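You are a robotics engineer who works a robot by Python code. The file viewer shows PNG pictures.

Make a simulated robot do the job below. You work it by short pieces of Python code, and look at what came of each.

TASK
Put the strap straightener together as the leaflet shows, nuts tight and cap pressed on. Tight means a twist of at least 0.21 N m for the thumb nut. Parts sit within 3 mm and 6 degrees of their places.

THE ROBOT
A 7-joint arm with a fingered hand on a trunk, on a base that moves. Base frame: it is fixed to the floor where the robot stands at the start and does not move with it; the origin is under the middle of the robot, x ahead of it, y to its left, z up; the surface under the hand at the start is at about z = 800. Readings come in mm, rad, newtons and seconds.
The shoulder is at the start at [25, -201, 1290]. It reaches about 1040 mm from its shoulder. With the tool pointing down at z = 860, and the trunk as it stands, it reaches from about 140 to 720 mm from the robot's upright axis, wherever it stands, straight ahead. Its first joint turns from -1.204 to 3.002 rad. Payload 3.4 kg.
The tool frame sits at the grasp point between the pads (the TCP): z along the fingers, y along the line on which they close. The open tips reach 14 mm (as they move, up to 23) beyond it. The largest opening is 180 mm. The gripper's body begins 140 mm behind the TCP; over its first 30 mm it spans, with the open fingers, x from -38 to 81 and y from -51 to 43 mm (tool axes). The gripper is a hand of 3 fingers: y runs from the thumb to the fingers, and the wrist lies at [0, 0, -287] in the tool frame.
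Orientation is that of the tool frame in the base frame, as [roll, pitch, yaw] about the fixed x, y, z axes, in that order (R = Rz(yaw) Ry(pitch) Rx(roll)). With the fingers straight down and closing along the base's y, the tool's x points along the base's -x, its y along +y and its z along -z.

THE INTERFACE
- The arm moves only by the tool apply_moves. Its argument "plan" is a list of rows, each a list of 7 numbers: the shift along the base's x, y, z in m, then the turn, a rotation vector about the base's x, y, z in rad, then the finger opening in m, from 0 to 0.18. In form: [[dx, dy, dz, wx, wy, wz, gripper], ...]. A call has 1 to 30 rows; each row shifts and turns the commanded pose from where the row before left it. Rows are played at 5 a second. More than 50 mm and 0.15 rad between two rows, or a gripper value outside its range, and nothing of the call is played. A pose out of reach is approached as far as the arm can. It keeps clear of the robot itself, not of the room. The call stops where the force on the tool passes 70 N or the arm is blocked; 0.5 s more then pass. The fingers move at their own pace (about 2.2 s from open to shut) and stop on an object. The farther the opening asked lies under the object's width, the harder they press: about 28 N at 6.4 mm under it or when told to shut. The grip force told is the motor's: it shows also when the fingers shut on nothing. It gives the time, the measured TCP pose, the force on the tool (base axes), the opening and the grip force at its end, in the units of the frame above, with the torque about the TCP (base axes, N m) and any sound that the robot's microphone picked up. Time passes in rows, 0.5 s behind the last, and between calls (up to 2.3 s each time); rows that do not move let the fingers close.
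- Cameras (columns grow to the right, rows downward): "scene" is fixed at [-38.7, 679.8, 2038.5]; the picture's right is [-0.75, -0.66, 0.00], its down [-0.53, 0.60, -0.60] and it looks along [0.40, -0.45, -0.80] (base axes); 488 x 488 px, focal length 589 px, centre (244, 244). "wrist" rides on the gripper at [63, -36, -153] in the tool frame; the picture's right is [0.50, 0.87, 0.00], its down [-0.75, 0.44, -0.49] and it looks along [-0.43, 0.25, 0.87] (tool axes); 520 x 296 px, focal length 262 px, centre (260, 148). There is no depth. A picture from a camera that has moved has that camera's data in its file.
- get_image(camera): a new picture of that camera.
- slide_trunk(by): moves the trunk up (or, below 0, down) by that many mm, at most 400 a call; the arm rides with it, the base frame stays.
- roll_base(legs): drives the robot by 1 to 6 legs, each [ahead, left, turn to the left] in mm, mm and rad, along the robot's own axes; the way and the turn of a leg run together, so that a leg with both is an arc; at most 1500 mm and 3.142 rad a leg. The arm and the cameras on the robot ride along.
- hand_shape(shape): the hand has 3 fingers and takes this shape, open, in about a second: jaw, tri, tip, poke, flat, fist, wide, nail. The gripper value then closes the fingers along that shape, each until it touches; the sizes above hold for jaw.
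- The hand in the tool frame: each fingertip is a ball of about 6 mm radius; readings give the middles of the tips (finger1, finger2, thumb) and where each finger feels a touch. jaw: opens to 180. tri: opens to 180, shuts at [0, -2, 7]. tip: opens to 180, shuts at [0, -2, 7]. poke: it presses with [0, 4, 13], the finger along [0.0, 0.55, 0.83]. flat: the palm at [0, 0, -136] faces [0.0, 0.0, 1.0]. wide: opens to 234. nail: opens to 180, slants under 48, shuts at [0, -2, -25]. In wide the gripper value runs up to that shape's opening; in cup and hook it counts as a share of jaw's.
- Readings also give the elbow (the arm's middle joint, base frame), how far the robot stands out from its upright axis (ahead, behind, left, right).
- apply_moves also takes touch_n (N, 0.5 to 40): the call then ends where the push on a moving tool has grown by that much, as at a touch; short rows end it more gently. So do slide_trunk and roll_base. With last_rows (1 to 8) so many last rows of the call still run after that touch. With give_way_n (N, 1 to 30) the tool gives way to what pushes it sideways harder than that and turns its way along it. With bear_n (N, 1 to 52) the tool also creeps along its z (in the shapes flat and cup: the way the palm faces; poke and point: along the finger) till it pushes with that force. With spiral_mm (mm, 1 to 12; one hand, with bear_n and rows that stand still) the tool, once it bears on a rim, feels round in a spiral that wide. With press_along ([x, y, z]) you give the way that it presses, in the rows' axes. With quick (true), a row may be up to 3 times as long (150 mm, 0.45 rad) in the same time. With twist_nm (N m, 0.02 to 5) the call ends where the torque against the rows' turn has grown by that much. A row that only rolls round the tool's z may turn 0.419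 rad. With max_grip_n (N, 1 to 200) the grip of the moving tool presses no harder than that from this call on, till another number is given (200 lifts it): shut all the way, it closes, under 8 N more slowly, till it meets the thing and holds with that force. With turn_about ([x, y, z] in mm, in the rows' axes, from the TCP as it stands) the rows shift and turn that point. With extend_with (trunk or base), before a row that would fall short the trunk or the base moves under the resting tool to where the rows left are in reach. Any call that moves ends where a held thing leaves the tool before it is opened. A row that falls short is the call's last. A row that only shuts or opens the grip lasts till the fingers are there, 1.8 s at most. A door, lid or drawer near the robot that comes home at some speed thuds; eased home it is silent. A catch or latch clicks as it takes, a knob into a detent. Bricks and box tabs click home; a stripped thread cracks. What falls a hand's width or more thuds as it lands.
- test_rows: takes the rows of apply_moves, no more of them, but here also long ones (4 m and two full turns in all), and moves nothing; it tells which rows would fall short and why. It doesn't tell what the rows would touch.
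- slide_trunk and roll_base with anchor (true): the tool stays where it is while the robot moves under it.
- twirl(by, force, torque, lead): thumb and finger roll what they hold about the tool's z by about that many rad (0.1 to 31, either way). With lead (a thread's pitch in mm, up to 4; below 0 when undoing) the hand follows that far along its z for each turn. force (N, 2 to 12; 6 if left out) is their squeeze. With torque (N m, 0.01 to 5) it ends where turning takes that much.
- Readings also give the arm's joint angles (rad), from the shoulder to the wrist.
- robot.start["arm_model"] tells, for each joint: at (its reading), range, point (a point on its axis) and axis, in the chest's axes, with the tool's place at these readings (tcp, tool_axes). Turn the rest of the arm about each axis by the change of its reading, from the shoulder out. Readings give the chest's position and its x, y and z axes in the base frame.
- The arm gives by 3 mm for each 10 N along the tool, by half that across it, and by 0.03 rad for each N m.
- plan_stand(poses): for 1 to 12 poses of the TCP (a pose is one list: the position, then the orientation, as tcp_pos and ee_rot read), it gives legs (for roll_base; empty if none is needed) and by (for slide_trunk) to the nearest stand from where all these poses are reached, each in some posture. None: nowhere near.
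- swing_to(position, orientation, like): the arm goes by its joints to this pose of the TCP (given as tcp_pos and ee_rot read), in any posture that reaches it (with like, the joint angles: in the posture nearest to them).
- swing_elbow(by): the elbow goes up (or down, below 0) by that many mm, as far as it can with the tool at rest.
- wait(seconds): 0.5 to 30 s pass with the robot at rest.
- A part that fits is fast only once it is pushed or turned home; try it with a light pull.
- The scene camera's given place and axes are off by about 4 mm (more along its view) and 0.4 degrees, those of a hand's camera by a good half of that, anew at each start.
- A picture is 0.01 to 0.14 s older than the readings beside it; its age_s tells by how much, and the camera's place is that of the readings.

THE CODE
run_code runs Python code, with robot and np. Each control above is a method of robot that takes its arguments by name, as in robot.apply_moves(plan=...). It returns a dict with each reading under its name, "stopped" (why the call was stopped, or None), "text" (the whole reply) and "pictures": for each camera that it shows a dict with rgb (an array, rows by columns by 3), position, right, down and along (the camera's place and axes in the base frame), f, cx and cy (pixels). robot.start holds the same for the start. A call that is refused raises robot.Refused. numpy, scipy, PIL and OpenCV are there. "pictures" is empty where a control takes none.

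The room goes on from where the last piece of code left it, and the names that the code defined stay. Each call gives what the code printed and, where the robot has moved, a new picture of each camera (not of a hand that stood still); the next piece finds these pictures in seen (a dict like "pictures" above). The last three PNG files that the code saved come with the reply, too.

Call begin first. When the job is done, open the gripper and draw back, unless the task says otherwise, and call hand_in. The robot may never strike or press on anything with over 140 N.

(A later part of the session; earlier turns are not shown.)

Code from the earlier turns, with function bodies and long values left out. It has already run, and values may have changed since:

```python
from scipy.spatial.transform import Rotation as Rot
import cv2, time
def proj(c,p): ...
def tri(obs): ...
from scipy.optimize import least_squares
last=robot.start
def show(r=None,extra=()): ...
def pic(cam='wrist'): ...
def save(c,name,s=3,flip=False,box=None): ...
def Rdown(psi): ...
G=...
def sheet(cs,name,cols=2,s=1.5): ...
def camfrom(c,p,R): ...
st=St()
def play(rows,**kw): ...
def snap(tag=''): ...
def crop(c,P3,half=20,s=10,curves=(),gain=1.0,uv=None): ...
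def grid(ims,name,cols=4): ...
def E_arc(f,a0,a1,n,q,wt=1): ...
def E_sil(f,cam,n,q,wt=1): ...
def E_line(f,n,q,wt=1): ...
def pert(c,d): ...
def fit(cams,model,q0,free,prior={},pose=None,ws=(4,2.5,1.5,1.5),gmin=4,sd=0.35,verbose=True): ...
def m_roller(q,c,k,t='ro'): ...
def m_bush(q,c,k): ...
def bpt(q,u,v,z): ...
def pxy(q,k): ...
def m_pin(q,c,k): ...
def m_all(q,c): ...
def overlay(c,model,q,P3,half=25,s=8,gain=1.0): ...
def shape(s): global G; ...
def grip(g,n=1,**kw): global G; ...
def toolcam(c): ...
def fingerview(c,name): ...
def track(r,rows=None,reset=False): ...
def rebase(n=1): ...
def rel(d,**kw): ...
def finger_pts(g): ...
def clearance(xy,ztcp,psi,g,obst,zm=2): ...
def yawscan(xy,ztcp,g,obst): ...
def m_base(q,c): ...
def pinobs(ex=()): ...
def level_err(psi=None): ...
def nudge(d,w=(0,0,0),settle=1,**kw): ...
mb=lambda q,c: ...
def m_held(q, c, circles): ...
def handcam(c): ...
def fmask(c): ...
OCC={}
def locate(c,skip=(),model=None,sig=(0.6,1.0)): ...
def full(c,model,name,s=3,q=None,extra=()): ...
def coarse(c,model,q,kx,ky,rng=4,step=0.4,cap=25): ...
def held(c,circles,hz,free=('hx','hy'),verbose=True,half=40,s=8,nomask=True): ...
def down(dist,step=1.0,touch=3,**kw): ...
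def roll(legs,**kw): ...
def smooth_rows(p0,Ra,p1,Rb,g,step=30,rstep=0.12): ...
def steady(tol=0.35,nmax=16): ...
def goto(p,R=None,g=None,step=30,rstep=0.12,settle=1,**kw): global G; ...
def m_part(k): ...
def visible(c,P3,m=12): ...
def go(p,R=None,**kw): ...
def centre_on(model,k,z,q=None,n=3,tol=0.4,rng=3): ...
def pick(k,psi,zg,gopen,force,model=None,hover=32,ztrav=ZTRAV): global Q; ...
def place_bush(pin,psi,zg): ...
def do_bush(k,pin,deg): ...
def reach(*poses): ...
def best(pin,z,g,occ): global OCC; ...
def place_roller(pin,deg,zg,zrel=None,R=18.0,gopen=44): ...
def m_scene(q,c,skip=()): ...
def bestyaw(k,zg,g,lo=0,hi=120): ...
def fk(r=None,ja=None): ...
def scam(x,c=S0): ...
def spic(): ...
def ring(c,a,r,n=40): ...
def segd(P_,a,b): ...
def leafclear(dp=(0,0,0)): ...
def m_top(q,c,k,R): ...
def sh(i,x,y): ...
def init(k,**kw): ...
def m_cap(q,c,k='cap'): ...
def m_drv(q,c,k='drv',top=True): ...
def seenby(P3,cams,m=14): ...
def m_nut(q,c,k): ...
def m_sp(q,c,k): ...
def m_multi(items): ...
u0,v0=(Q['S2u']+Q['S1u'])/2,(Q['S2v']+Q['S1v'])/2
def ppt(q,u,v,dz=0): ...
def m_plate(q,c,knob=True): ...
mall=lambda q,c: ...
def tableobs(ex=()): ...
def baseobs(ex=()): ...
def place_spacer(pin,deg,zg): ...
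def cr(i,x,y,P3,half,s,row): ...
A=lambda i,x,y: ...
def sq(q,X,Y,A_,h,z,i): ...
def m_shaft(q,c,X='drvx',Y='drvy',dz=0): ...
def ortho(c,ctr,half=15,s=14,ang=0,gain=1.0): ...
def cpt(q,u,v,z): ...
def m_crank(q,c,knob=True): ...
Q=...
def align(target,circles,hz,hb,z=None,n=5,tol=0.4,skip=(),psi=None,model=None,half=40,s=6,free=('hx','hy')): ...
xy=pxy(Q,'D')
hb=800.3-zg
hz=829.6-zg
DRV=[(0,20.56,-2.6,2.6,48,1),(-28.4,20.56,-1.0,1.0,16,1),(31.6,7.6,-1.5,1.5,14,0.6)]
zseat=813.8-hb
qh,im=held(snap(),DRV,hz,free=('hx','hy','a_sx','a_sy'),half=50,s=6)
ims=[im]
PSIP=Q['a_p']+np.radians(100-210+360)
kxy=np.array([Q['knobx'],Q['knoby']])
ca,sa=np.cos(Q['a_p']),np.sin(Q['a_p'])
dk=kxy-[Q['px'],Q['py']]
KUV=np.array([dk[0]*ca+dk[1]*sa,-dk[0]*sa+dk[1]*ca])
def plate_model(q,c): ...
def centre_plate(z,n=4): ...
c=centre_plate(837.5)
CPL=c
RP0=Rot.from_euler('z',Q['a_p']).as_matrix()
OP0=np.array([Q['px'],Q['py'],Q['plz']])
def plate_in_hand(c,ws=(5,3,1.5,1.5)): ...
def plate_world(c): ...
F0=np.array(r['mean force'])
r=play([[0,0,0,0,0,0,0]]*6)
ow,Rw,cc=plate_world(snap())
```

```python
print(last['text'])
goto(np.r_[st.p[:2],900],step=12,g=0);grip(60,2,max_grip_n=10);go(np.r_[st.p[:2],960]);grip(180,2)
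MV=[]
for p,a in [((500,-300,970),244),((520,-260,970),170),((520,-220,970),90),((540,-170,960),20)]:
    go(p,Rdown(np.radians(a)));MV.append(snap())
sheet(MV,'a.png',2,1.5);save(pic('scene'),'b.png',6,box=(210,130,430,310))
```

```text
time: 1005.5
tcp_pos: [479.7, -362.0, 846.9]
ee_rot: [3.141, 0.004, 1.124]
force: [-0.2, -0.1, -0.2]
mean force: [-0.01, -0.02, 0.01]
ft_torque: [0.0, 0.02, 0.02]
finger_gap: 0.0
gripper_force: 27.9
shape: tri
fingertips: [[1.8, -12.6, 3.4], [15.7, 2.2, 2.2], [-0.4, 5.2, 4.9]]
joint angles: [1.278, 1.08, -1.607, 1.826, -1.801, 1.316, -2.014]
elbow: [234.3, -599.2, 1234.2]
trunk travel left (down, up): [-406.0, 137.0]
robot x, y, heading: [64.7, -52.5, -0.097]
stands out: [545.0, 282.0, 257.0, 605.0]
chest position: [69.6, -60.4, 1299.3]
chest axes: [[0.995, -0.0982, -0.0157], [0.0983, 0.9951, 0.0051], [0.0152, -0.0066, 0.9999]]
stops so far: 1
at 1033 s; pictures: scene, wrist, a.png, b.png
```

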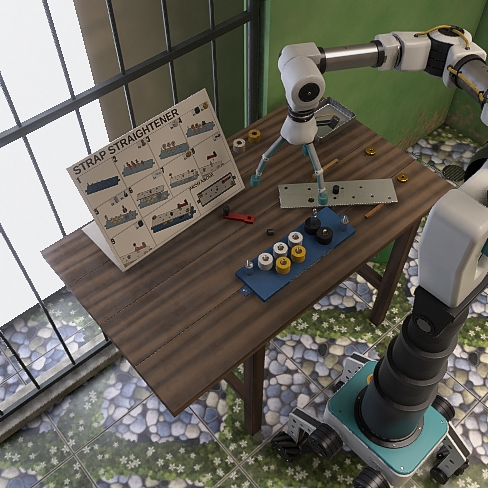

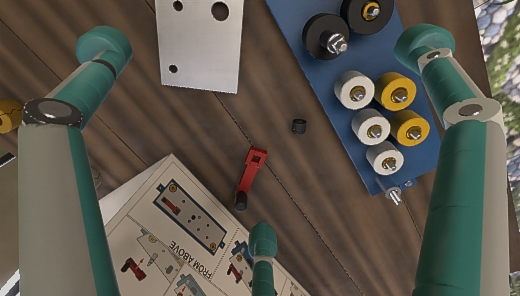

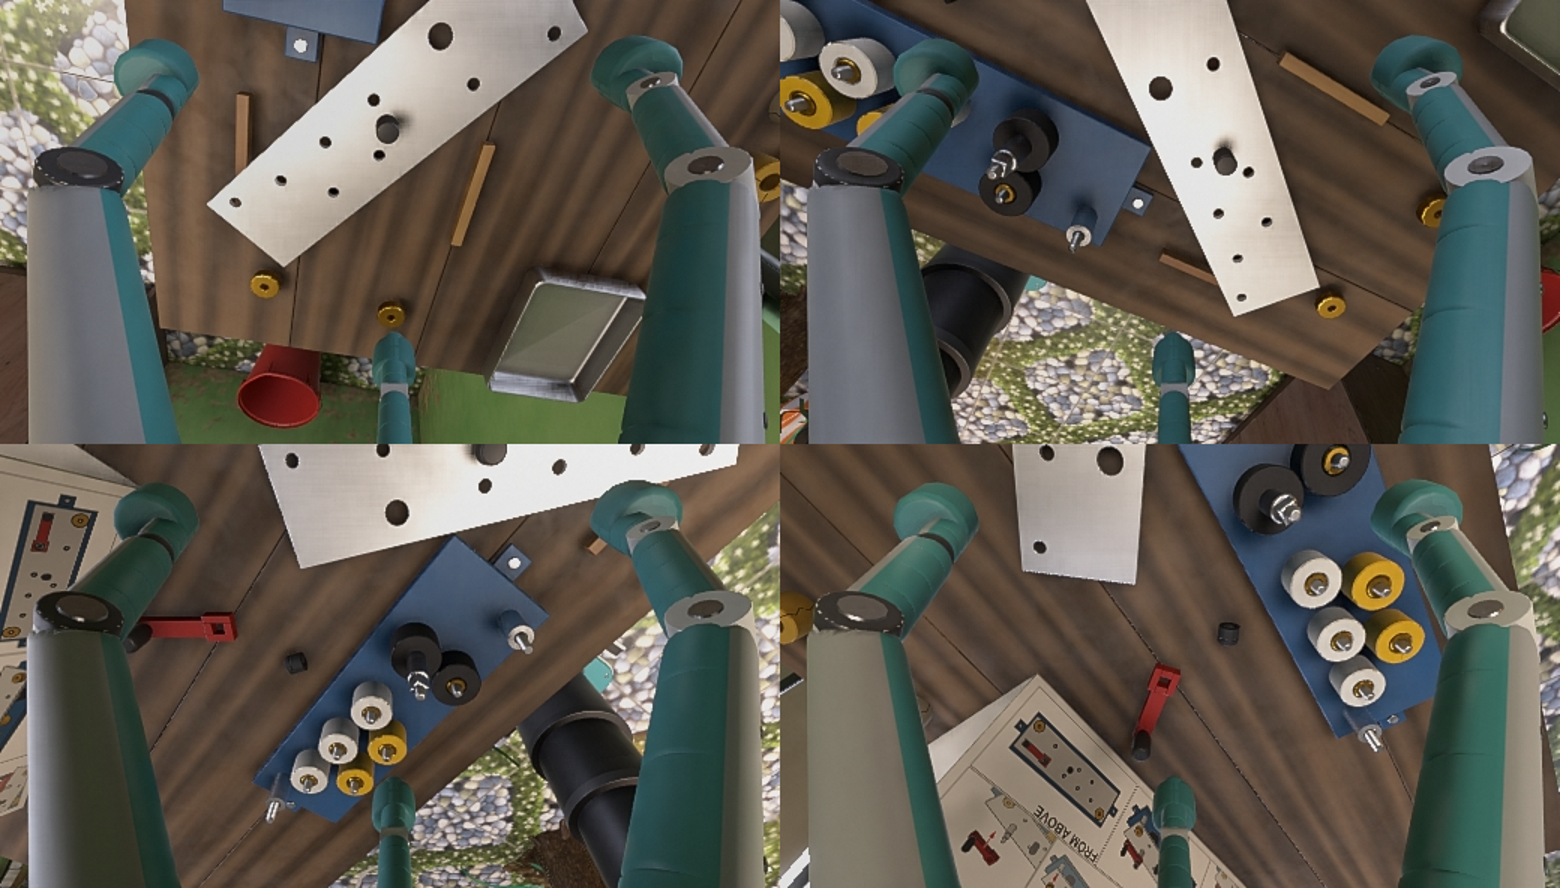

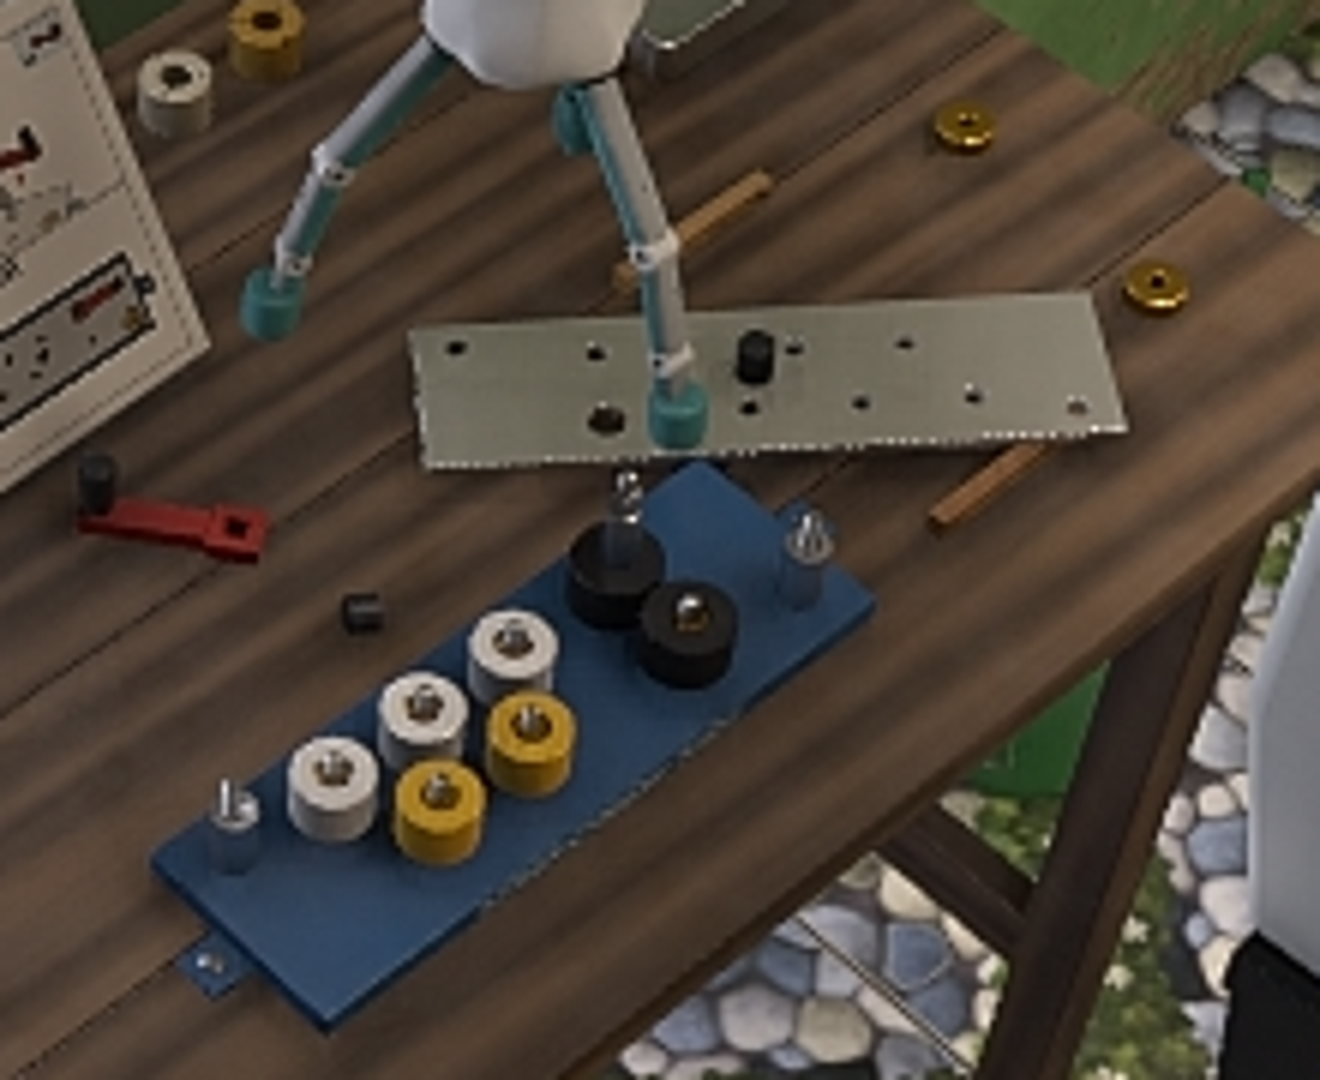

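```python
def mv(i,x,y): return (MV[i],x/1.5-520*(i%2),y/1.5-296*(i//2))
hD=tri([mv(0,441,35),mv(1,1160,88),mv(2,397,512),mv(3,1110,461)]);hS2=tri([mv(0,554,33),mv(2,292,460),mv(3,1040,547)]);hS1=tri([mv(0,235,202),mv(1,1241,297)]);cp_=tri([mv(2,296,662),mv(3,1229,633)])
print(hD,hS2,hS1,cp_)
Q0P=dict(Q)
def ppt(q,u,v,dz=0):
    ca,sa=np.cos(q['a_p']),np.sin(q['a_p']);su,sv=q.get('a_pu',0),q.get('a_pv',0);u_=u*np.cos(su);v_=v*np.cos(sv)
    return np.array([q['px']+u_*ca-v_*sa,q['py']+u_*sa+v_*ca,q['plz']+dz+u*np.sin(su)+v*np.sin(sv)])
Qn=dict(Q,px=495,py=-320,a_p=0.8,plz=813,a_pu=-0.04,a_pv=0)
ks=['px','py','a_p','plz','a_pu']
def rr(x):
    q=dict(Qn,**dict(zip(ks,x)));return np.r_[ppt(q,Q['hDu'],Q['hDv'])-hD[0],ppt(q,Q['hS2u'],Q['hS2v'])-hS2[0],0.5*(ppt(q,Q['hS1u'],Q['hS1v'])-hS1[0])]
s=least_squares(rr,[Qn[k] for k in ks]);Qn.update(zip(ks,s.x));print(s.x,s.fun)
mb_=lambda q,c:m_plate(q,c,False)+m_base(q,c)
Qn,MV2,D=fit(MV,mb_,Qn,ks+['a_pv'],pose=(0.45,0.9),ws=(4,2.5,1.5))
print([ppt(Qn,u,v) for u in(-160,160) for v in(-45,45)])
full(MV2[0],mb_,'a.png',q=Qn)
grid([crop(c,cp_[0],16,14,gain=2.0) for c in MV2[2:]],'b.png',2)
```

```text
(array([ 530.75, -245.95,  807.61]), [1.4916670302474382, 0.5722495442796, 0.6717415378094094, 1.2009830650203182]) (array([ 614.58, -239.04,  802.29]), [1.2112127261595984, 0.08226796772891272, 0.9569649600788686]) (array([ 368.45, -387.09,  817.17]), [0.1782010701300708, 0.16034172626989068]) (array([545.85, -83.48, 799.05]), [0.3843555812987004, 0.40653059526456886])
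[ 491.55 -312.86    0.75  810.58   -0.05] [ 0.53 -0.01 -1.04 -0.73 -0.13  0.81  0.39  0.27  0.45]
px=490.68±0.14 py=-313.42±0.10 a_p=0.7560±0.00 plz=813.26±0.22 a_pu=-0.0306±0.00 a_pv=0.0381±0.00 | n 978 med 0.12
[array([ 405.17, -455.84,  816.44]), array([ 343.47, -390.4 ,  819.87]), array([ 637.9 , -236.43,  806.64]), array([ 576.2 , -170.99,  810.07])]
at 1033 s; pictures: a.png, b.png
```

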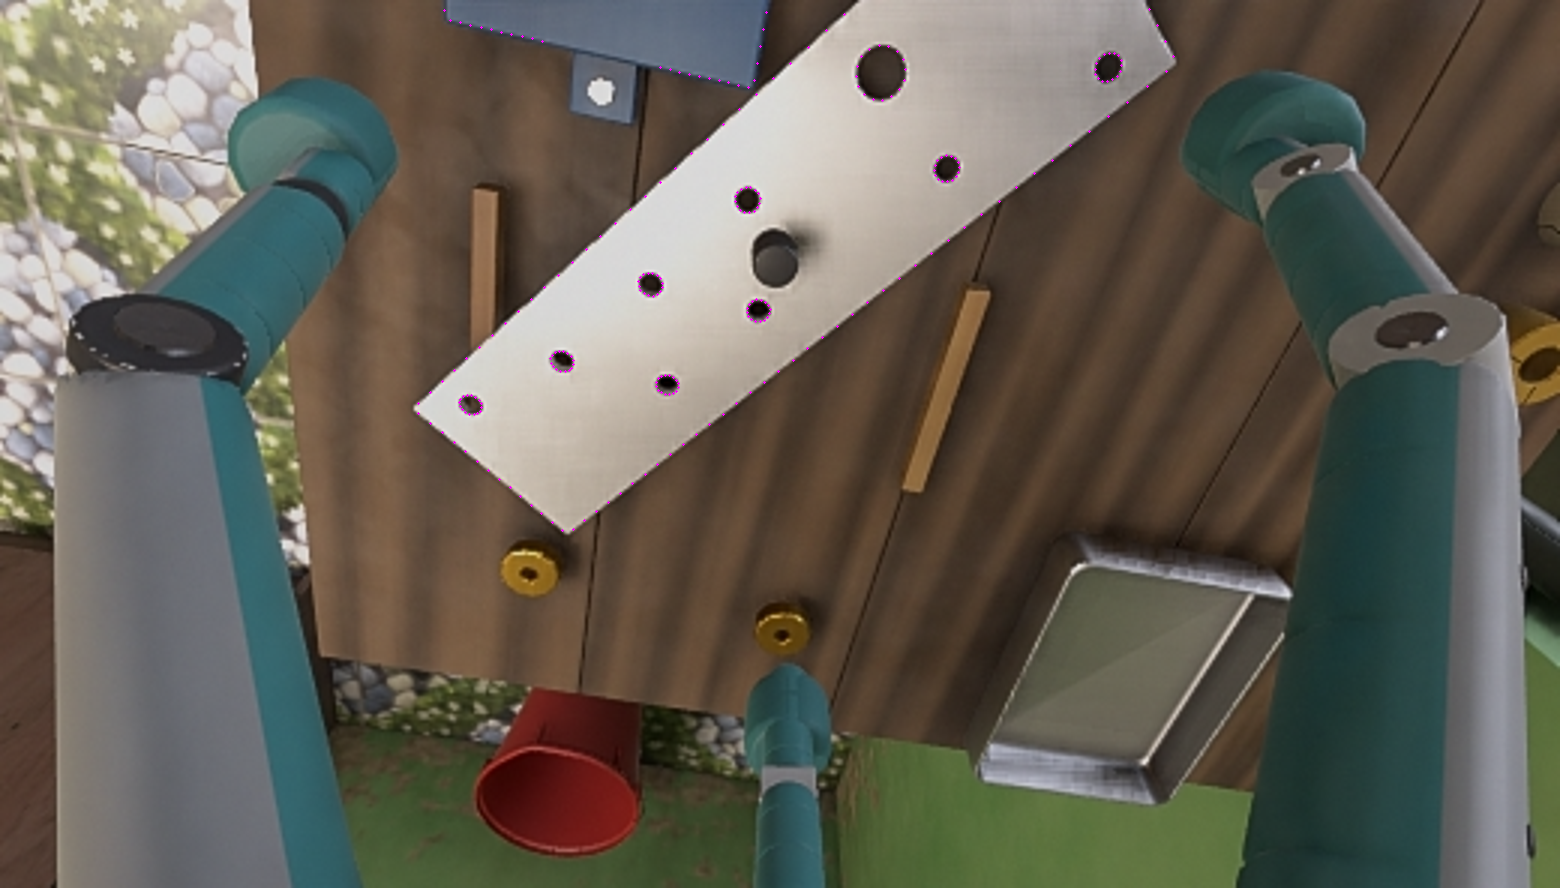

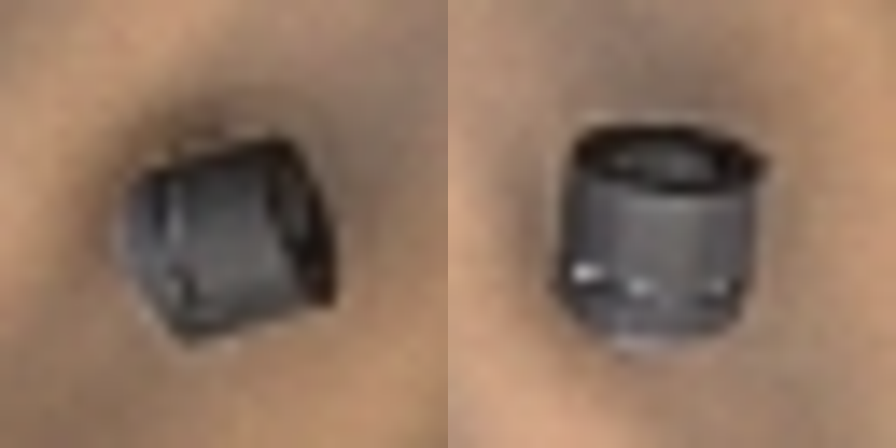

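```python
Q=dict(Q0P)   # keep the level start pose as the plate's body frame
eu=ppt(Qn,1,0)-ppt(Qn,0,0);ev=ppt(Qn,0,1)-ppt(Qn,0,0);en=np.cross(eu,ev);en/=np.linalg.norm(en);ev=np.cross(en,eu)
RPn=np.stack([eu,ev,en],1);OPn=ppt(Qn,0,0)
Rg=RPn@RP0.T@Rdown(PSIP);pg=OPn+RPn@np.array([*KUV,19.5]);print(pg,en)
assert reach(((500,-260,960),Rdown(np.radians(120))),((500,-300,950),Rdown(np.radians(220))),(pg+en*100,Rg),(pg,Rg))
go((500,-260,960),Rdown(np.radians(120)),g=34);go((500,-300,950),Rdown(np.radians(220)));go(pg+en*100,Rg);go(pg+en*28,Rg,step=15)
def plate_model(q,c): return m_plate(q,c,False)
def rel_to_plate(c):
    # tool pose in the plate's body (start) frame, from the picture, started from the readings
    st.inh=(OP0+RP0@RPn.T@(c['tp']-OPn),RP0@RPn.T@c['tR'])
    o,Rp,cc=plate_in_hand(c,ws=(3,2,1.5));return o,Rp,cc
def centre_plate2(h,n=4):
    for i in range(n):
        c=snap();o,Rp,cc=rel_to_plate(c);d=c['tR']@(o+Rp@np.array([*KUV,19.5+h]));w=np.cross(c['tR'][:,2],-c['tR']@Rp[:,2])
        print('  d',d,'w',w*1000)
        if np.hypot(*d[:2])<0.4 and abs(d[2])<0.8 and np.linalg.norm(w)<0.008: break
        if i<n-1: nudge(d*(1 if np.linalg.norm(d)>1.5 else 0.7),0.6*w*(np.linalg.norm(w)>0.007));steady()
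    return cc
cc=centre_plate2(28,2);goto(st.p-en*28,step=8,touch_n=3);cc=centre_plate2(0,5)
full(cc,m_plate,'a.png');show(extra=['joint angles'])
```

```text
[ 496.71 -312.89  832.49] [ 0.05 -0.01  1.  ]
every row is in reach
  d [1.65 0.57 0.31] w [-2.55  5.38  0.18]
  d [-0.88  0.34  0.56] w [-2.01  4.78  0.15]
  d [-1.37  0.43 -0.41] w [-3.26  3.63  0.2 ]
  d [0.09 0.22 0.05] w [-3.09  4.66  0.2 ]
t 1054.9 stop None tcp [495.8, -313.3, 831.7] rot [-3.105, -0.031, 1.981] F [-0.8, -0.5, 0.6] T [-0.01, 0.04, 0.02] gap 34.0 gf 0.2 ('joint angles', [1.276, 0.934, -1.625, 1.738, -1.773, 1.333, -2.817])
at 1055 s; pictures: scene, wrist, a.png
```

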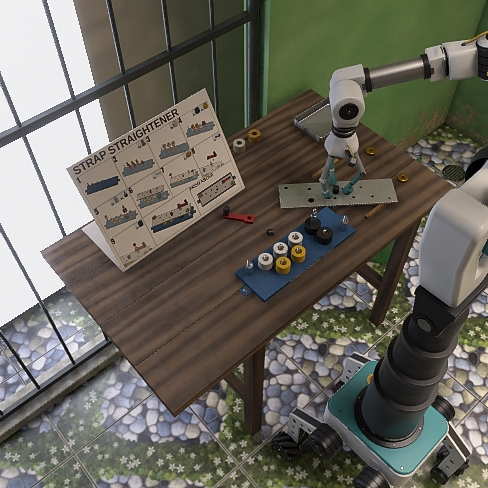

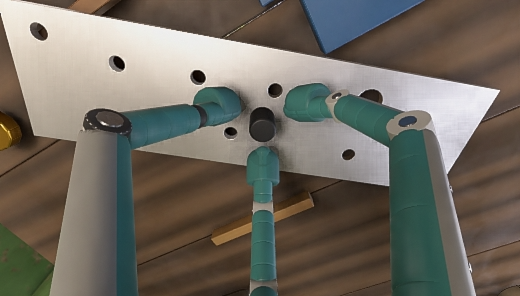

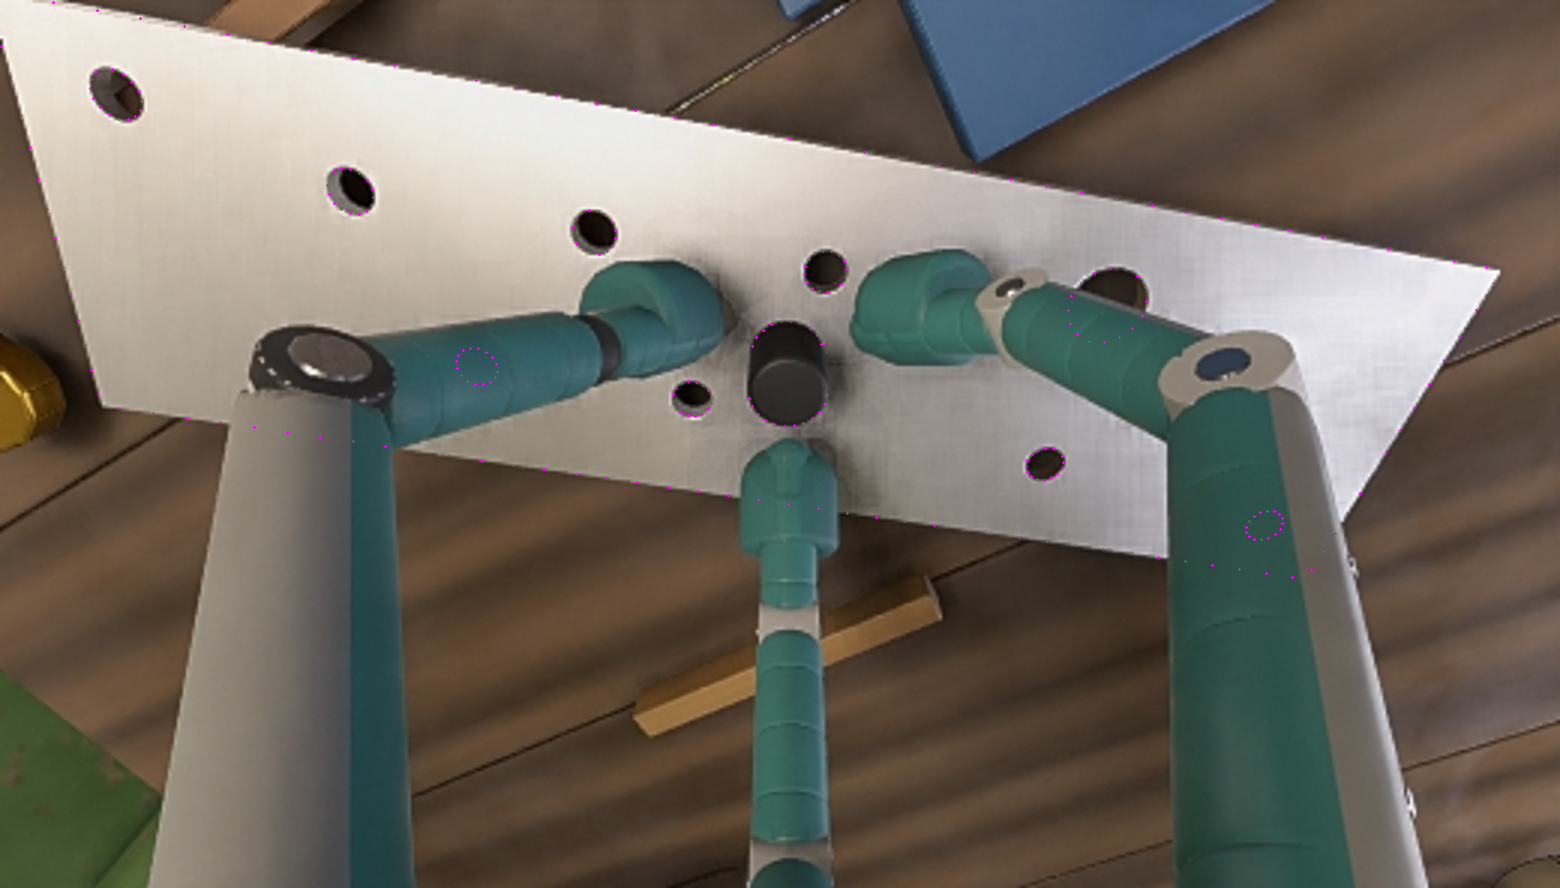

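```python
def hold(n=5):
    r=play([[0,0,0,0,0,0,G/1000]]*n)
    print('  t',r['time'],'z',round(st.rp[2],1),'meanF',r.get('mean force'),'T',r['ft_torque'],'gap',r['finger_gap'],'gf',r['gripper_force'],'tips',r['fingertips'],r['stopped'] or '');return r
grip(0,5,max_grip_n=11)
for i in range(3): hold(10);plate_world(snap())
for i in range(3):
    goto(st.p+[0,0,2],step=1);r=hold(6);ow,Rw,cc=plate_world(snap())
    if r['stopped'] or r['finger_gap']<8: break
full(cc,m_plate,'a.png')
```

```text
t 1058.8 z 831.4 meanF [-0.76, 0.5, 0.08] T [0.03, 0.01, -0.01] gap 15.2 gf 11.0 tips [[10.4, 6.8, 8.2], [-10.6, 7.0, 6.3], [0.6, -12.1, 5.7]] 
  plate [ 490.4  -313.69  812.66] roll/pitch mrad [41.68 29.84] yaw 0.7574 | in tool [ 1.2  -4.62 19.01] [ 5.42 -5.2   1.21]
  t 1060.9 z 831.5 meanF [-0.82, 0.48, 0.11] T [0.01, -0.01, -0.03] gap 14.9 gf 10.7 tips [[10.4, 6.8, 8.2], [-10.6, 7.0, 6.3], [0.6, -12.1, 5.7]] 
  plate [ 490.43 -313.79  812.66] roll/pitch mrad [41.2  29.72] yaw 0.7549 | in tool [ 1.21 -4.61 19.04] [ 5.66 -4.64  1.06]
  t 1063.0 z 831.5 meanF [-0.5, 0.33, 0.06] T [-0.01, -0.01, 0.0] gap 15.0 gf 11.3 tips [[10.4, 6.8, 8.2], [-10.6, 7.0, 6.3], [-0.4, -13.4, 7.3]] 
  plate [ 490.44 -313.77  812.68] roll/pitch mrad [39.99 29.44] yaw 0.755 | in tool [ 1.2  -4.77 19.08] [ 4.91 -5.62  0.85]
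  t 1066.4 z 831.9 meanF [0.14, -0.15, -2.93] T [-0.04, 0.0, 0.0] gap 14.8 gf 11.2 tips [[10.4, 6.8, 8.2], [-10.6, 7.0, 6.3], [-0.4, -13.4, 7.3]] 
  plate [ 490.66 -314.27  812.73] roll/pitch mrad [39.56 30.02] yaw 0.7708 | in tool [ 1.04 -4.82 19.36] [  5.09  -7.29 -13.01]
  t 1069.7 z 833.2 meanF [-0.14, -0.05, -3.13] T [-0.02, 0.0, -0.03] gap 14.6 gf 11.0 tips [[10.4, 6.8, 8.2], [-10.9, 6.4, 7.1], [-0.4, -13.4, 7.3]] 
  plate [ 491.83 -313.48  813.94] roll/pitch mrad [30.34 20.92] yaw 0.7608 | in tool [ 1.02 -4.84 19.5 ] [ -6.38 -12.39  -3.32]
  t 1073.9 z 836.4 meanF [-0.04, 0.12, -4.2] T [-0.01, -0.01, 0.04] gap 14.8 gf 11.1 tips [[11.5, 6.3, 7.0], [-10.8, 6.6, 6.1], [-0.4, -13.4, 7.3]] 
  plate [ 490.56 -314.33  817.1 ] roll/pitch mrad [21.47  7.55] yaw 0.7624 | in tool [ 1.01 -4.76 19.51] [-22.97 -15.19  -5.4 ]
at 1074 s; pictures: scene, wrist, a.png
```

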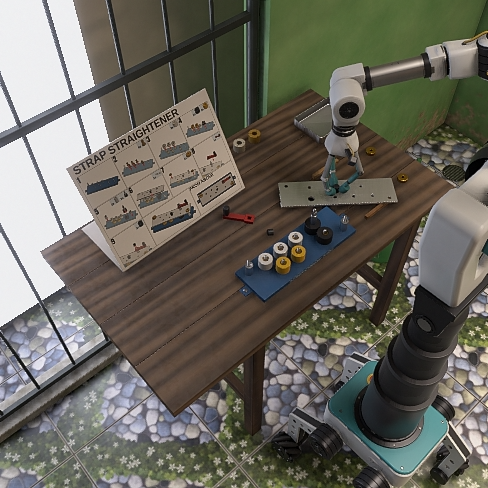

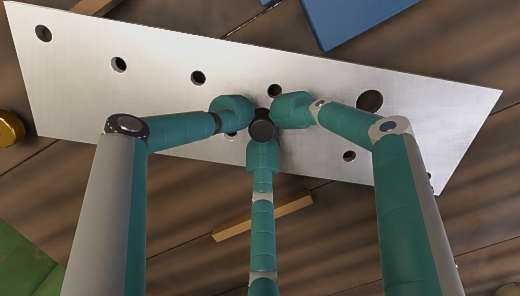

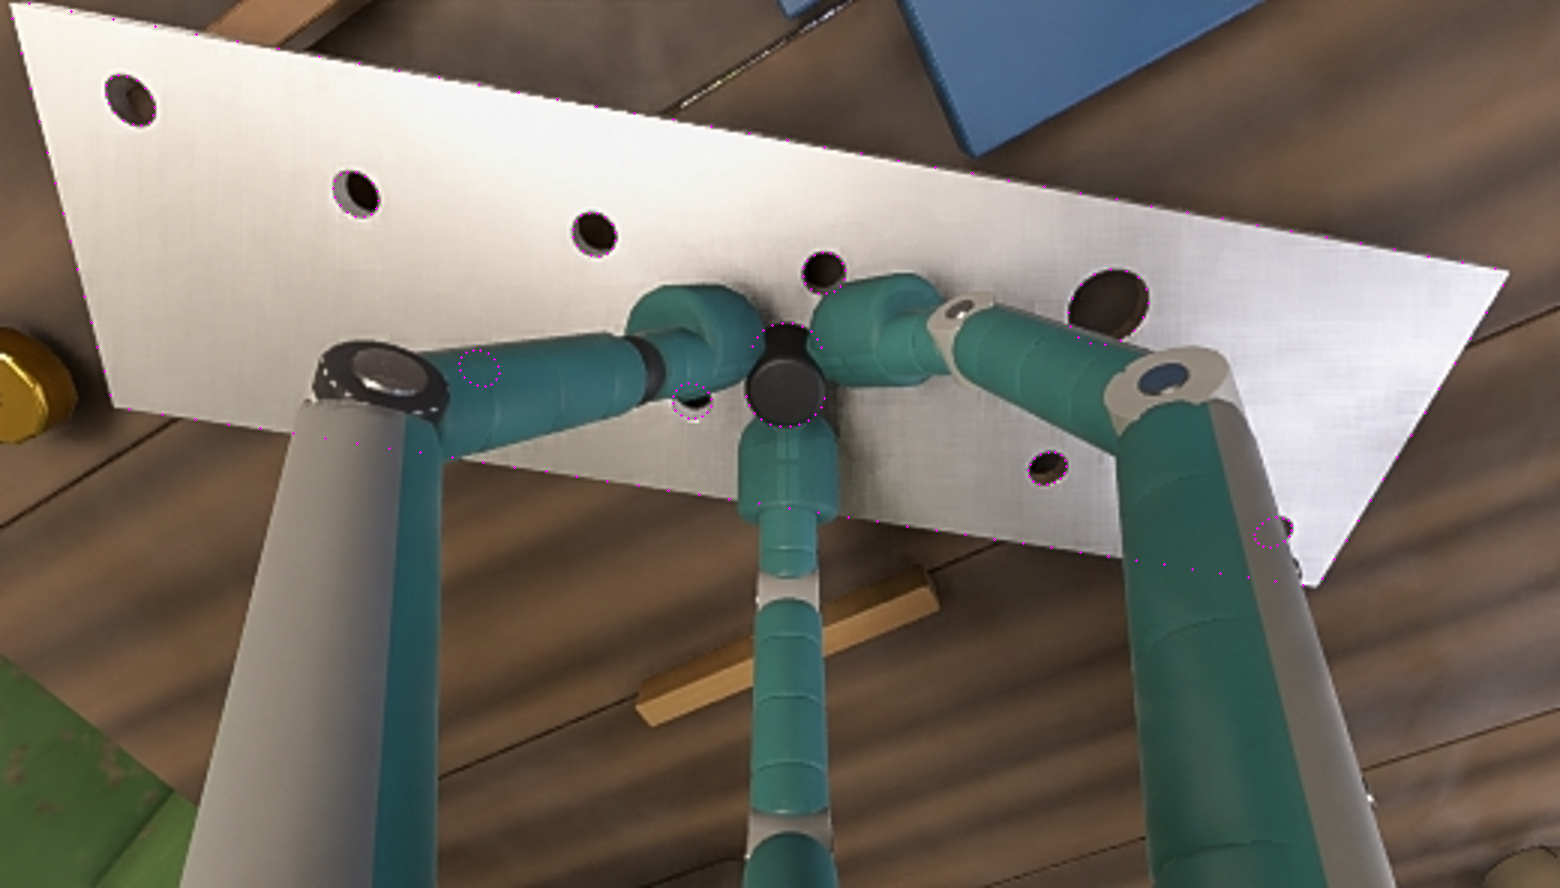

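```python
for dz in (3,3,4):
    goto(st.p+[0,0,dz],step=1);r=hold(6);ow,Rw,cc=plate_world(snap())
    if r['stopped'] or r['finger_gap']<8: break
for i in range(3):
    r=hold(12);ow,Rw,cc=plate_world(snap())
print([round((ow+Rw@[u,v,-6])[2],1) for u in(-160,160) for v in(-45,45)])
full(cc,m_plate,'a.png')
```

```text
t 1077.6 z 838.4 meanF [0.07, 0.02, -4.51] T [-0.03, -0.03, 0.0] gap 14.8 gf 10.9 tips [[11.1, 4.3, 5.7], [-10.8, 6.6, 6.1], [-0.4, -13.4, 7.3]] 
  plate [ 491.49 -313.41  819.04] roll/pitch mrad [16.47 -8.45] yaw 0.7677 | in tool [ 1.06 -4.62 19.54] [-38.44 -14.13 -10.73]
  !! off by [-0.21 -1.06 -4.11  5.88 -1.82  2.92]
  t 1081.3 z 840.4 meanF [-0.05, -0.28, -4.11] T [-0.01, -0.04, -0.02] gap 14.8 gf 11.2 tips [[11.1, 4.3, 5.7], [-10.8, 6.6, 6.1], [-0.4, -13.4, 7.3]] 
  plate [ 491.68 -313.66  821.01] roll/pitch mrad [ 15.29 -13.55] yaw 0.7696 | in tool [ 1.04 -4.59 19.62] [-44.95 -14.66 -12.02]
  t 1085.0 z 845.2 meanF [-0.08, -0.11, -4.37] T [0.01, -0.02, 0.0] gap 14.9 gf 10.9 tips [[11.1, 4.3, 5.7], [-10.8, 6.6, 6.1], [-0.4, -13.4, 7.3]] 
  plate [ 491.92 -312.96  825.83] roll/pitch mrad [ 17.53 -13.59] yaw 0.7654 | in tool [ 1.04 -4.61 19.56] [-43.27 -12.38  -9.33]
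  t 1087.5 z 845.2 meanF [-0.1, -0.09, -4.63] T [0.0, -0.02, 0.01] gap 14.9 gf 10.9 tips [[11.1, 4.3, 5.7], [-10.8, 6.6, 6.1], [-0.4, -13.4, 7.3]] 
  plate [ 491.92 -312.96  825.83] roll/pitch mrad [ 16.55 -13.04] yaw 0.7656 | in tool [ 1.04 -4.61 19.56] [-43.09 -13.51  -9.45]
  t 1090.0 z 845.2 meanF [-0.05, 0.0, -4.33] T [0.0, 0.01, -0.01] gap 14.9 gf 10.6 tips [[11.1, 4.3, 5.7], [-10.8, 6.6, 6.1], [-0.4, -13.4, 7.3]] 
  plate [ 491.92 -312.96  825.83] roll/pitch mrad [ 16.29 -13.01] yaw 0.7656 | in tool [ 1.04 -4.61 19.56] [-43.15 -13.76  -9.48]
  t 1092.5 z 845.2 meanF [0.08, -0.13, -4.42] T [0.0, -0.01, 0.03] gap 14.9 gf 10.9 tips [[11.1, 4.3, 5.7], [-10.8, 6.6, 6.1], [-0.4, -13.4, 7.3]] 
  plate [ 491.92 -312.95  825.83] roll/pitch mrad [ 16.73 -13.11] yaw 0.7656 | in tool [ 1.05 -4.6  19.56] [-43.09 -13.31  -9.41]
[np.float64(817.0), np.float64(818.5), np.float64(821.2), np.float64(822.7)]
at 1093 s; pictures: scene, wrist, a.png
```

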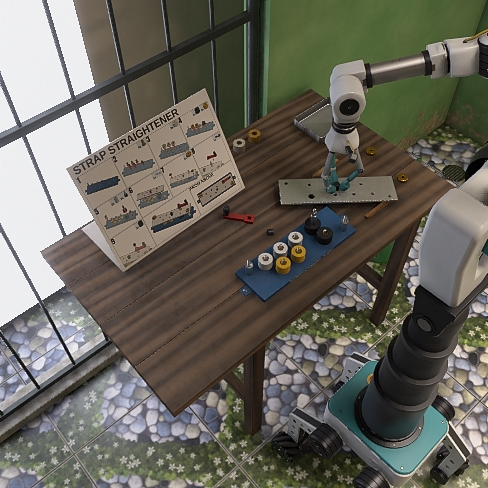

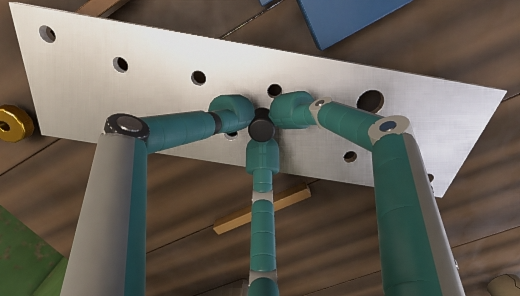

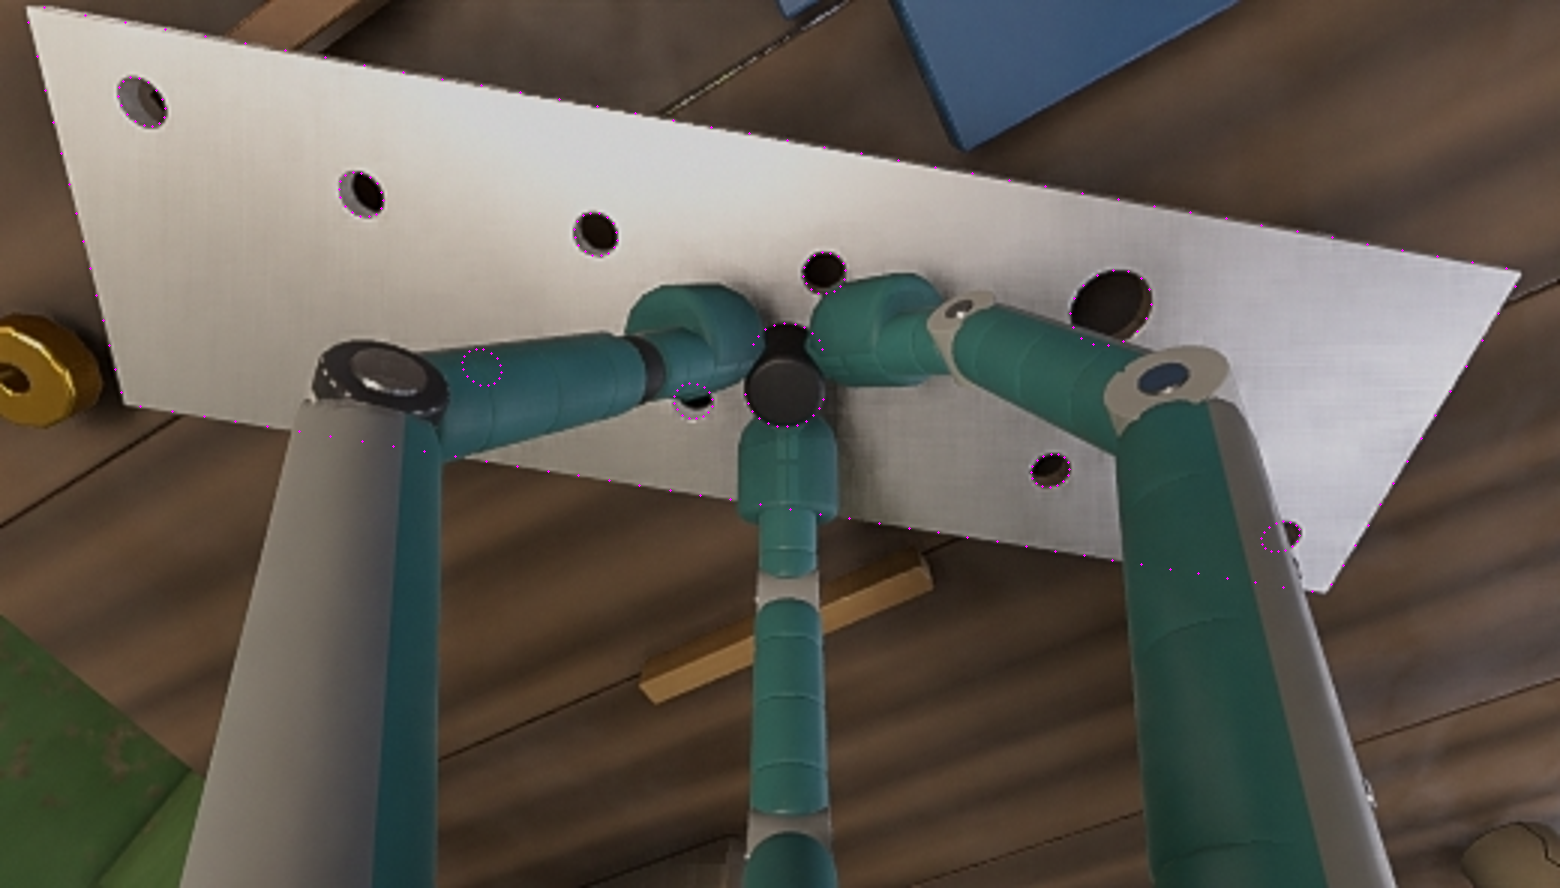

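```python
PT=bpt(Q,u0,v0,0)[:2];RT=Rot.from_euler('z',Q['a_b']).as_matrix();print(PT)
def plate_cmd(ow,Rw,c,o_t,R_t,kr=1.0,kp=1.0):
    w=Rot.from_matrix(R_t@Rw.T).as_rotvec()*kr;dR=Rot.from_rotvec(w).as_matrix()
    d=kp*(np.array(o_t)-ow)-(dR-np.eye(3))@(ow-c['tp'])
    return st.p+d,dR@st.R
rebase()
goto(st.p+[0,0,103],step=10);hold(4);c=snap();ow,Rw,cc=plate_world(c)
p1,R1_=plate_cmd(ow,Rw,c,[470,-200,930],Rot.from_euler('z',-0.47).as_matrix())
p2,R2_=plate_cmd(ow,Rw,c,[*PT,928],RT)
assert reach((p1,R1_),(p2,R2_),(p2-[0,0,75],R2_))
goto(p1,R1_,step=12,rstep=0.05);hold(4);c=snap();ow,Rw,cc=plate_world(c)
assert last['finger_gap']>10
goto(*plate_cmd(ow,Rw,c,[*PT,928],RT),step=12,rstep=0.05);hold(6);c=snap();ow,Rw,cc=plate_world(c)
full(cc,m_plate,'a.png')
```

```text
[452.35 -84.35]
  t 1097.9 z 949.1 meanF [-0.1, 0.04, -4.46] T [0.0, 0.0, 0.02] gap 14.6 gf 11.0 tips [[10.5, 6.5, 7.1], [-10.3, 5.6, 7.3], [-0.4, -13.4, 7.3]] 
  plate [ 492.25 -313.95  929.42] roll/pitch mrad [ 19.86 -19.34] yaw 0.7661 | in tool [ 0.95 -4.19 19.89] [-47.48  -8.73  -9.47]
every row is in reach
  t 1107.1 z 949.6 meanF [-0.2, -0.02, -4.34] T [-0.01, 0.0, -0.03] gap 14.0 gf 10.7 tips [[10.5, 6.5, 7.1], [-10.5, 6.7, 6.7], [-0.4, -13.4, 7.3]] 
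  plate [ 470.   -199.58  929.62] roll/pitch mrad [-8.75 12.46] yaw -0.4567 | in tool [ 0.92 -4.13 20.2 ] [-46.75 -18.25 -19.15]
  t 1116.5 z 948.1 meanF [0.12, 0.2, -4.48] T [0.0, 0.03, 0.01] gap 13.4 gf 10.7 tips [[10.5, 6.5, 7.1], [-10.5, 6.7, 6.7], [0.2, -12.0, 7.1]] 
  plate [452.94 -84.2  927.83] roll/pitch mrad [-14.65 -20.19] yaw -1.7216 | in tool [ 0.91 -3.63 20.44] [-66.21 -20.03  -6.83]
at 1117 s; pictures: scene, wrist, a.png
```

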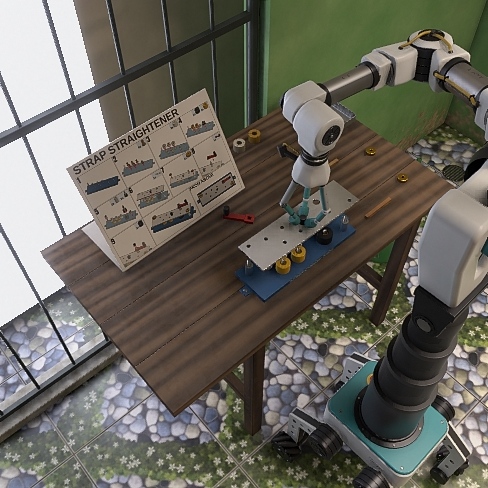

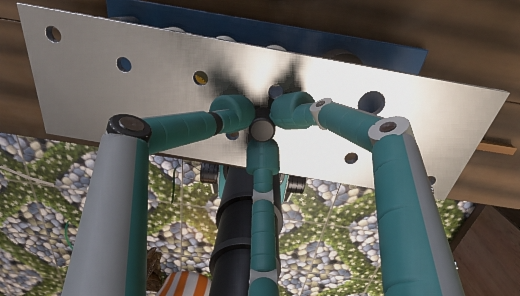

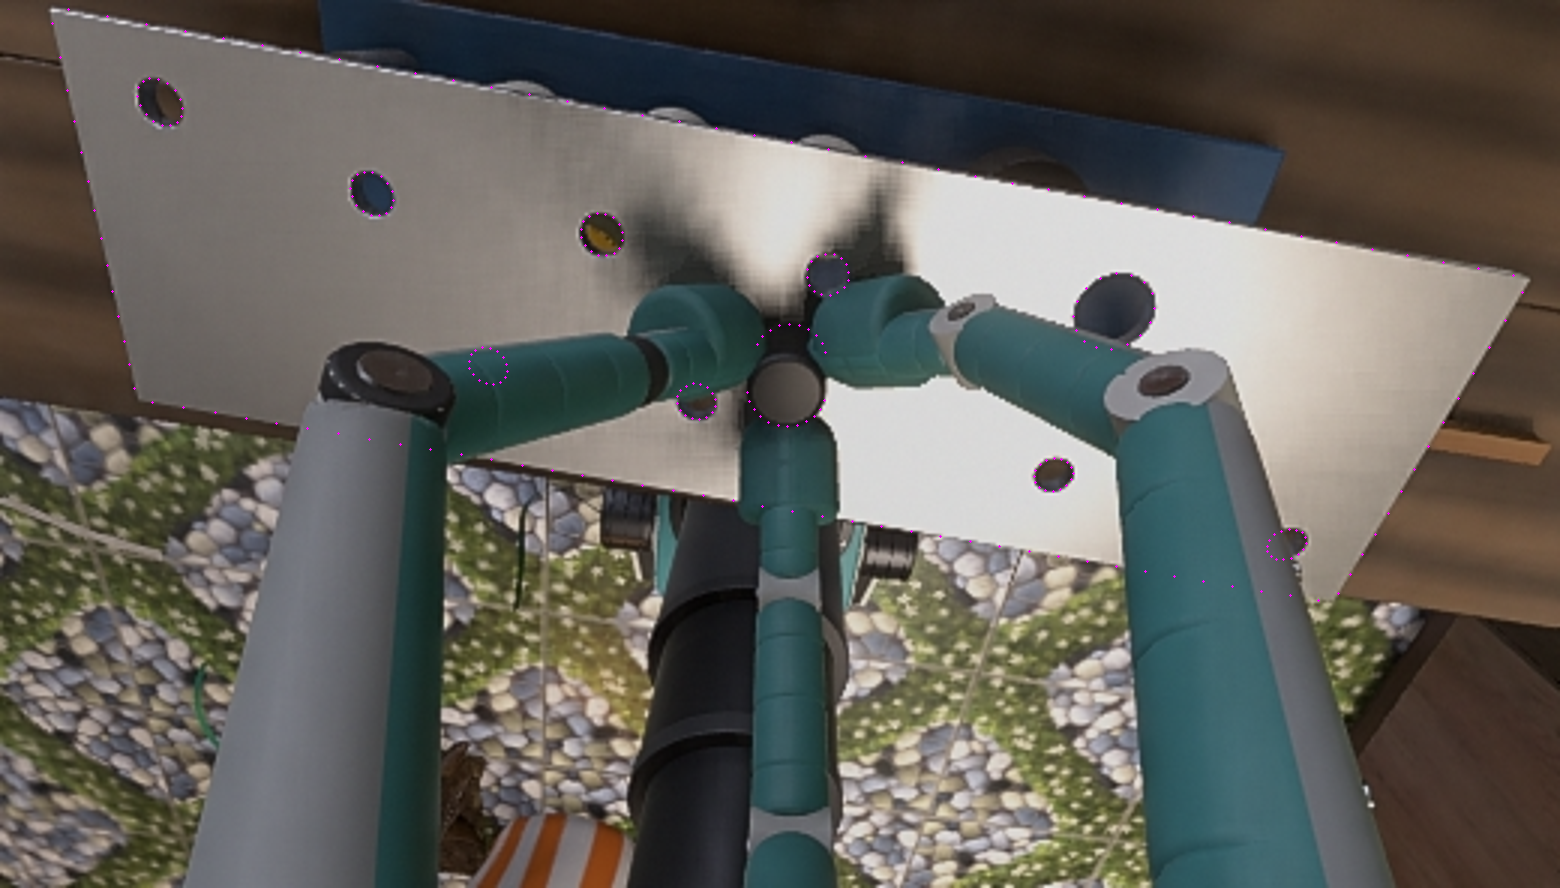

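```python
_fmask=fmask
def fmask(c):
    m=_fmask(c)
    if c.get('occ') is not None:
        m=m.copy();o=np.zeros_like(m);cv2.fillPoly(o,[np.round(c['occ']).astype('int32')],1);m[cv2.dilate(o,np.ones((7,7),'uint8'))>0]=0
    return m
def plate_state():
    c=snap();o,Rp,cc=plate_in_hand(c)
    c['occ']=proj(cc,np.array([ppt(Q,u,v) for u,v in[(-160,-45),(160,-45),(160,45),(-160,45)]]))
    c2=locate(c,model=m_base,sig=(0.5,1.0));ow=c2['tp']+c2['tR']@o;Rw=c2['tR']@Rp
    e=Rot.from_matrix(RT.T@Rw).as_rotvec()*1000;uv=RT[:2,:2].T@(ow[:2]-PT)
    hs={k:np.round(RT[:2,:2].T@((ow+Rw@[Q['h'+k+'u'],Q['h'+k+'v'],-6])[:2]-np.array(pxy(Q,k))),1) for k in('S1','D','S2')}
    print('  t',last['time'],'z',round(ow[2],1),'uv',uv,'rot',e,'holes',hs,'inhand z',round(o[2],1),'D',c2['D'][:3],'F',last['force'])
    return ow,Rw,c2,cc,uv,e,hs
def plate_align(z,n=5,tol=0.5,tilt=8):
    for i in range(n):
        ow,Rw,c2,cc,uv,e,hs=plate_state()
        if max(np.hypot(*hs[k]) for k in hs)<tol and np.hypot(*e[:2])<tilt and abs(ow[2]-z)<2: break
        if i==n-1: break
        w=RT@(-e/1000*np.array([np.hypot(*e[:2])>tilt*0.6]*2+[1.0]))*0.85;dR=Rot.from_rotvec(w).as_matrix()
        d=np.r_[(PT-ow[:2])*(1 if np.hypot(*uv)>1.5 else 0.75),(z-ow[2])*(abs(z-ow[2])>1.5)]-(dR-np.eye(3))@(ow-c2['tp'])
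        n_=max(2,int(np.ceil(np.linalg.norm(d)/5)))
        play([list(d/n_/1000)+list(w/n_)+[0]]*n_+[[0]*7]*3)
    return ow,Rw,c2,cc,hs
ow,Rw,c2,cc,hs=plate_align(912,n=5,tol=0.8)
if max(np.hypot(*hs[k]) for k in hs)<1.5:
    r=down(ow[2]-880,1.5,2.0)
    ow,Rw,c2,cc,uv,e,hs=plate_state()
full(cc,m_plate,'a.png');full(c2,m_base,'b.png')
```

```text
t 1116.5 z 928.1 uv [-0.2 -0.2] rot [-15.18 -20.09 -14.35] holes {'S1': array([0.4, 1.7]), 'D': array([ 0.2, -1.4]), 'S2': array([-0.6, -2.3])} inhand z 20.4 D [-0.74  0.08  0.3 ] F [-0.2, 0.0, -4.7]
  t 1118.0 z 910.9 uv [ 0.57 -0.02] rot [ 0.05 -6.81 12.47] holes {'S1': array([ 0.2, -1.8]), 'D': array([0.3, 0.9]), 'S2': array([1. , 1.7])} inhand z 20.5 D [-0.14  0.11  0.39] F [-0.3, 0.2, -4.1]
  t 1119.1 z 911.8 uv [-0.37 -0.17] rot [ 3.94 -2.27  1.77] holes {'S1': array([-0.4, -0.4]), 'D': array([-0.4, -0. ]), 'S2': array([-0.3,  0.1])} inhand z 20.5 D [-0.41  0.18  0.18] F [-0.6, 0.4, -4.3]
  down -> z 900.9 F [-0.3, -0.3, -4.3] T [-0.04, -0.02, 0.01] stop  
  t 1124.0 z 881.4 uv [-0.72  0.18] rot [ 18.51  22.8  -16.34] holes {'S1': array([-0.3,  2.5]), 'D': array([-0.5, -0.9]), 'S2': array([-1.4, -2. ])} inhand z 20.1 D [-0.21 -0.11  0.18] F [-0.3, -0.3, -4.3]
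at 1124 s; pictures: scene, wrist, a.png, b.png
```

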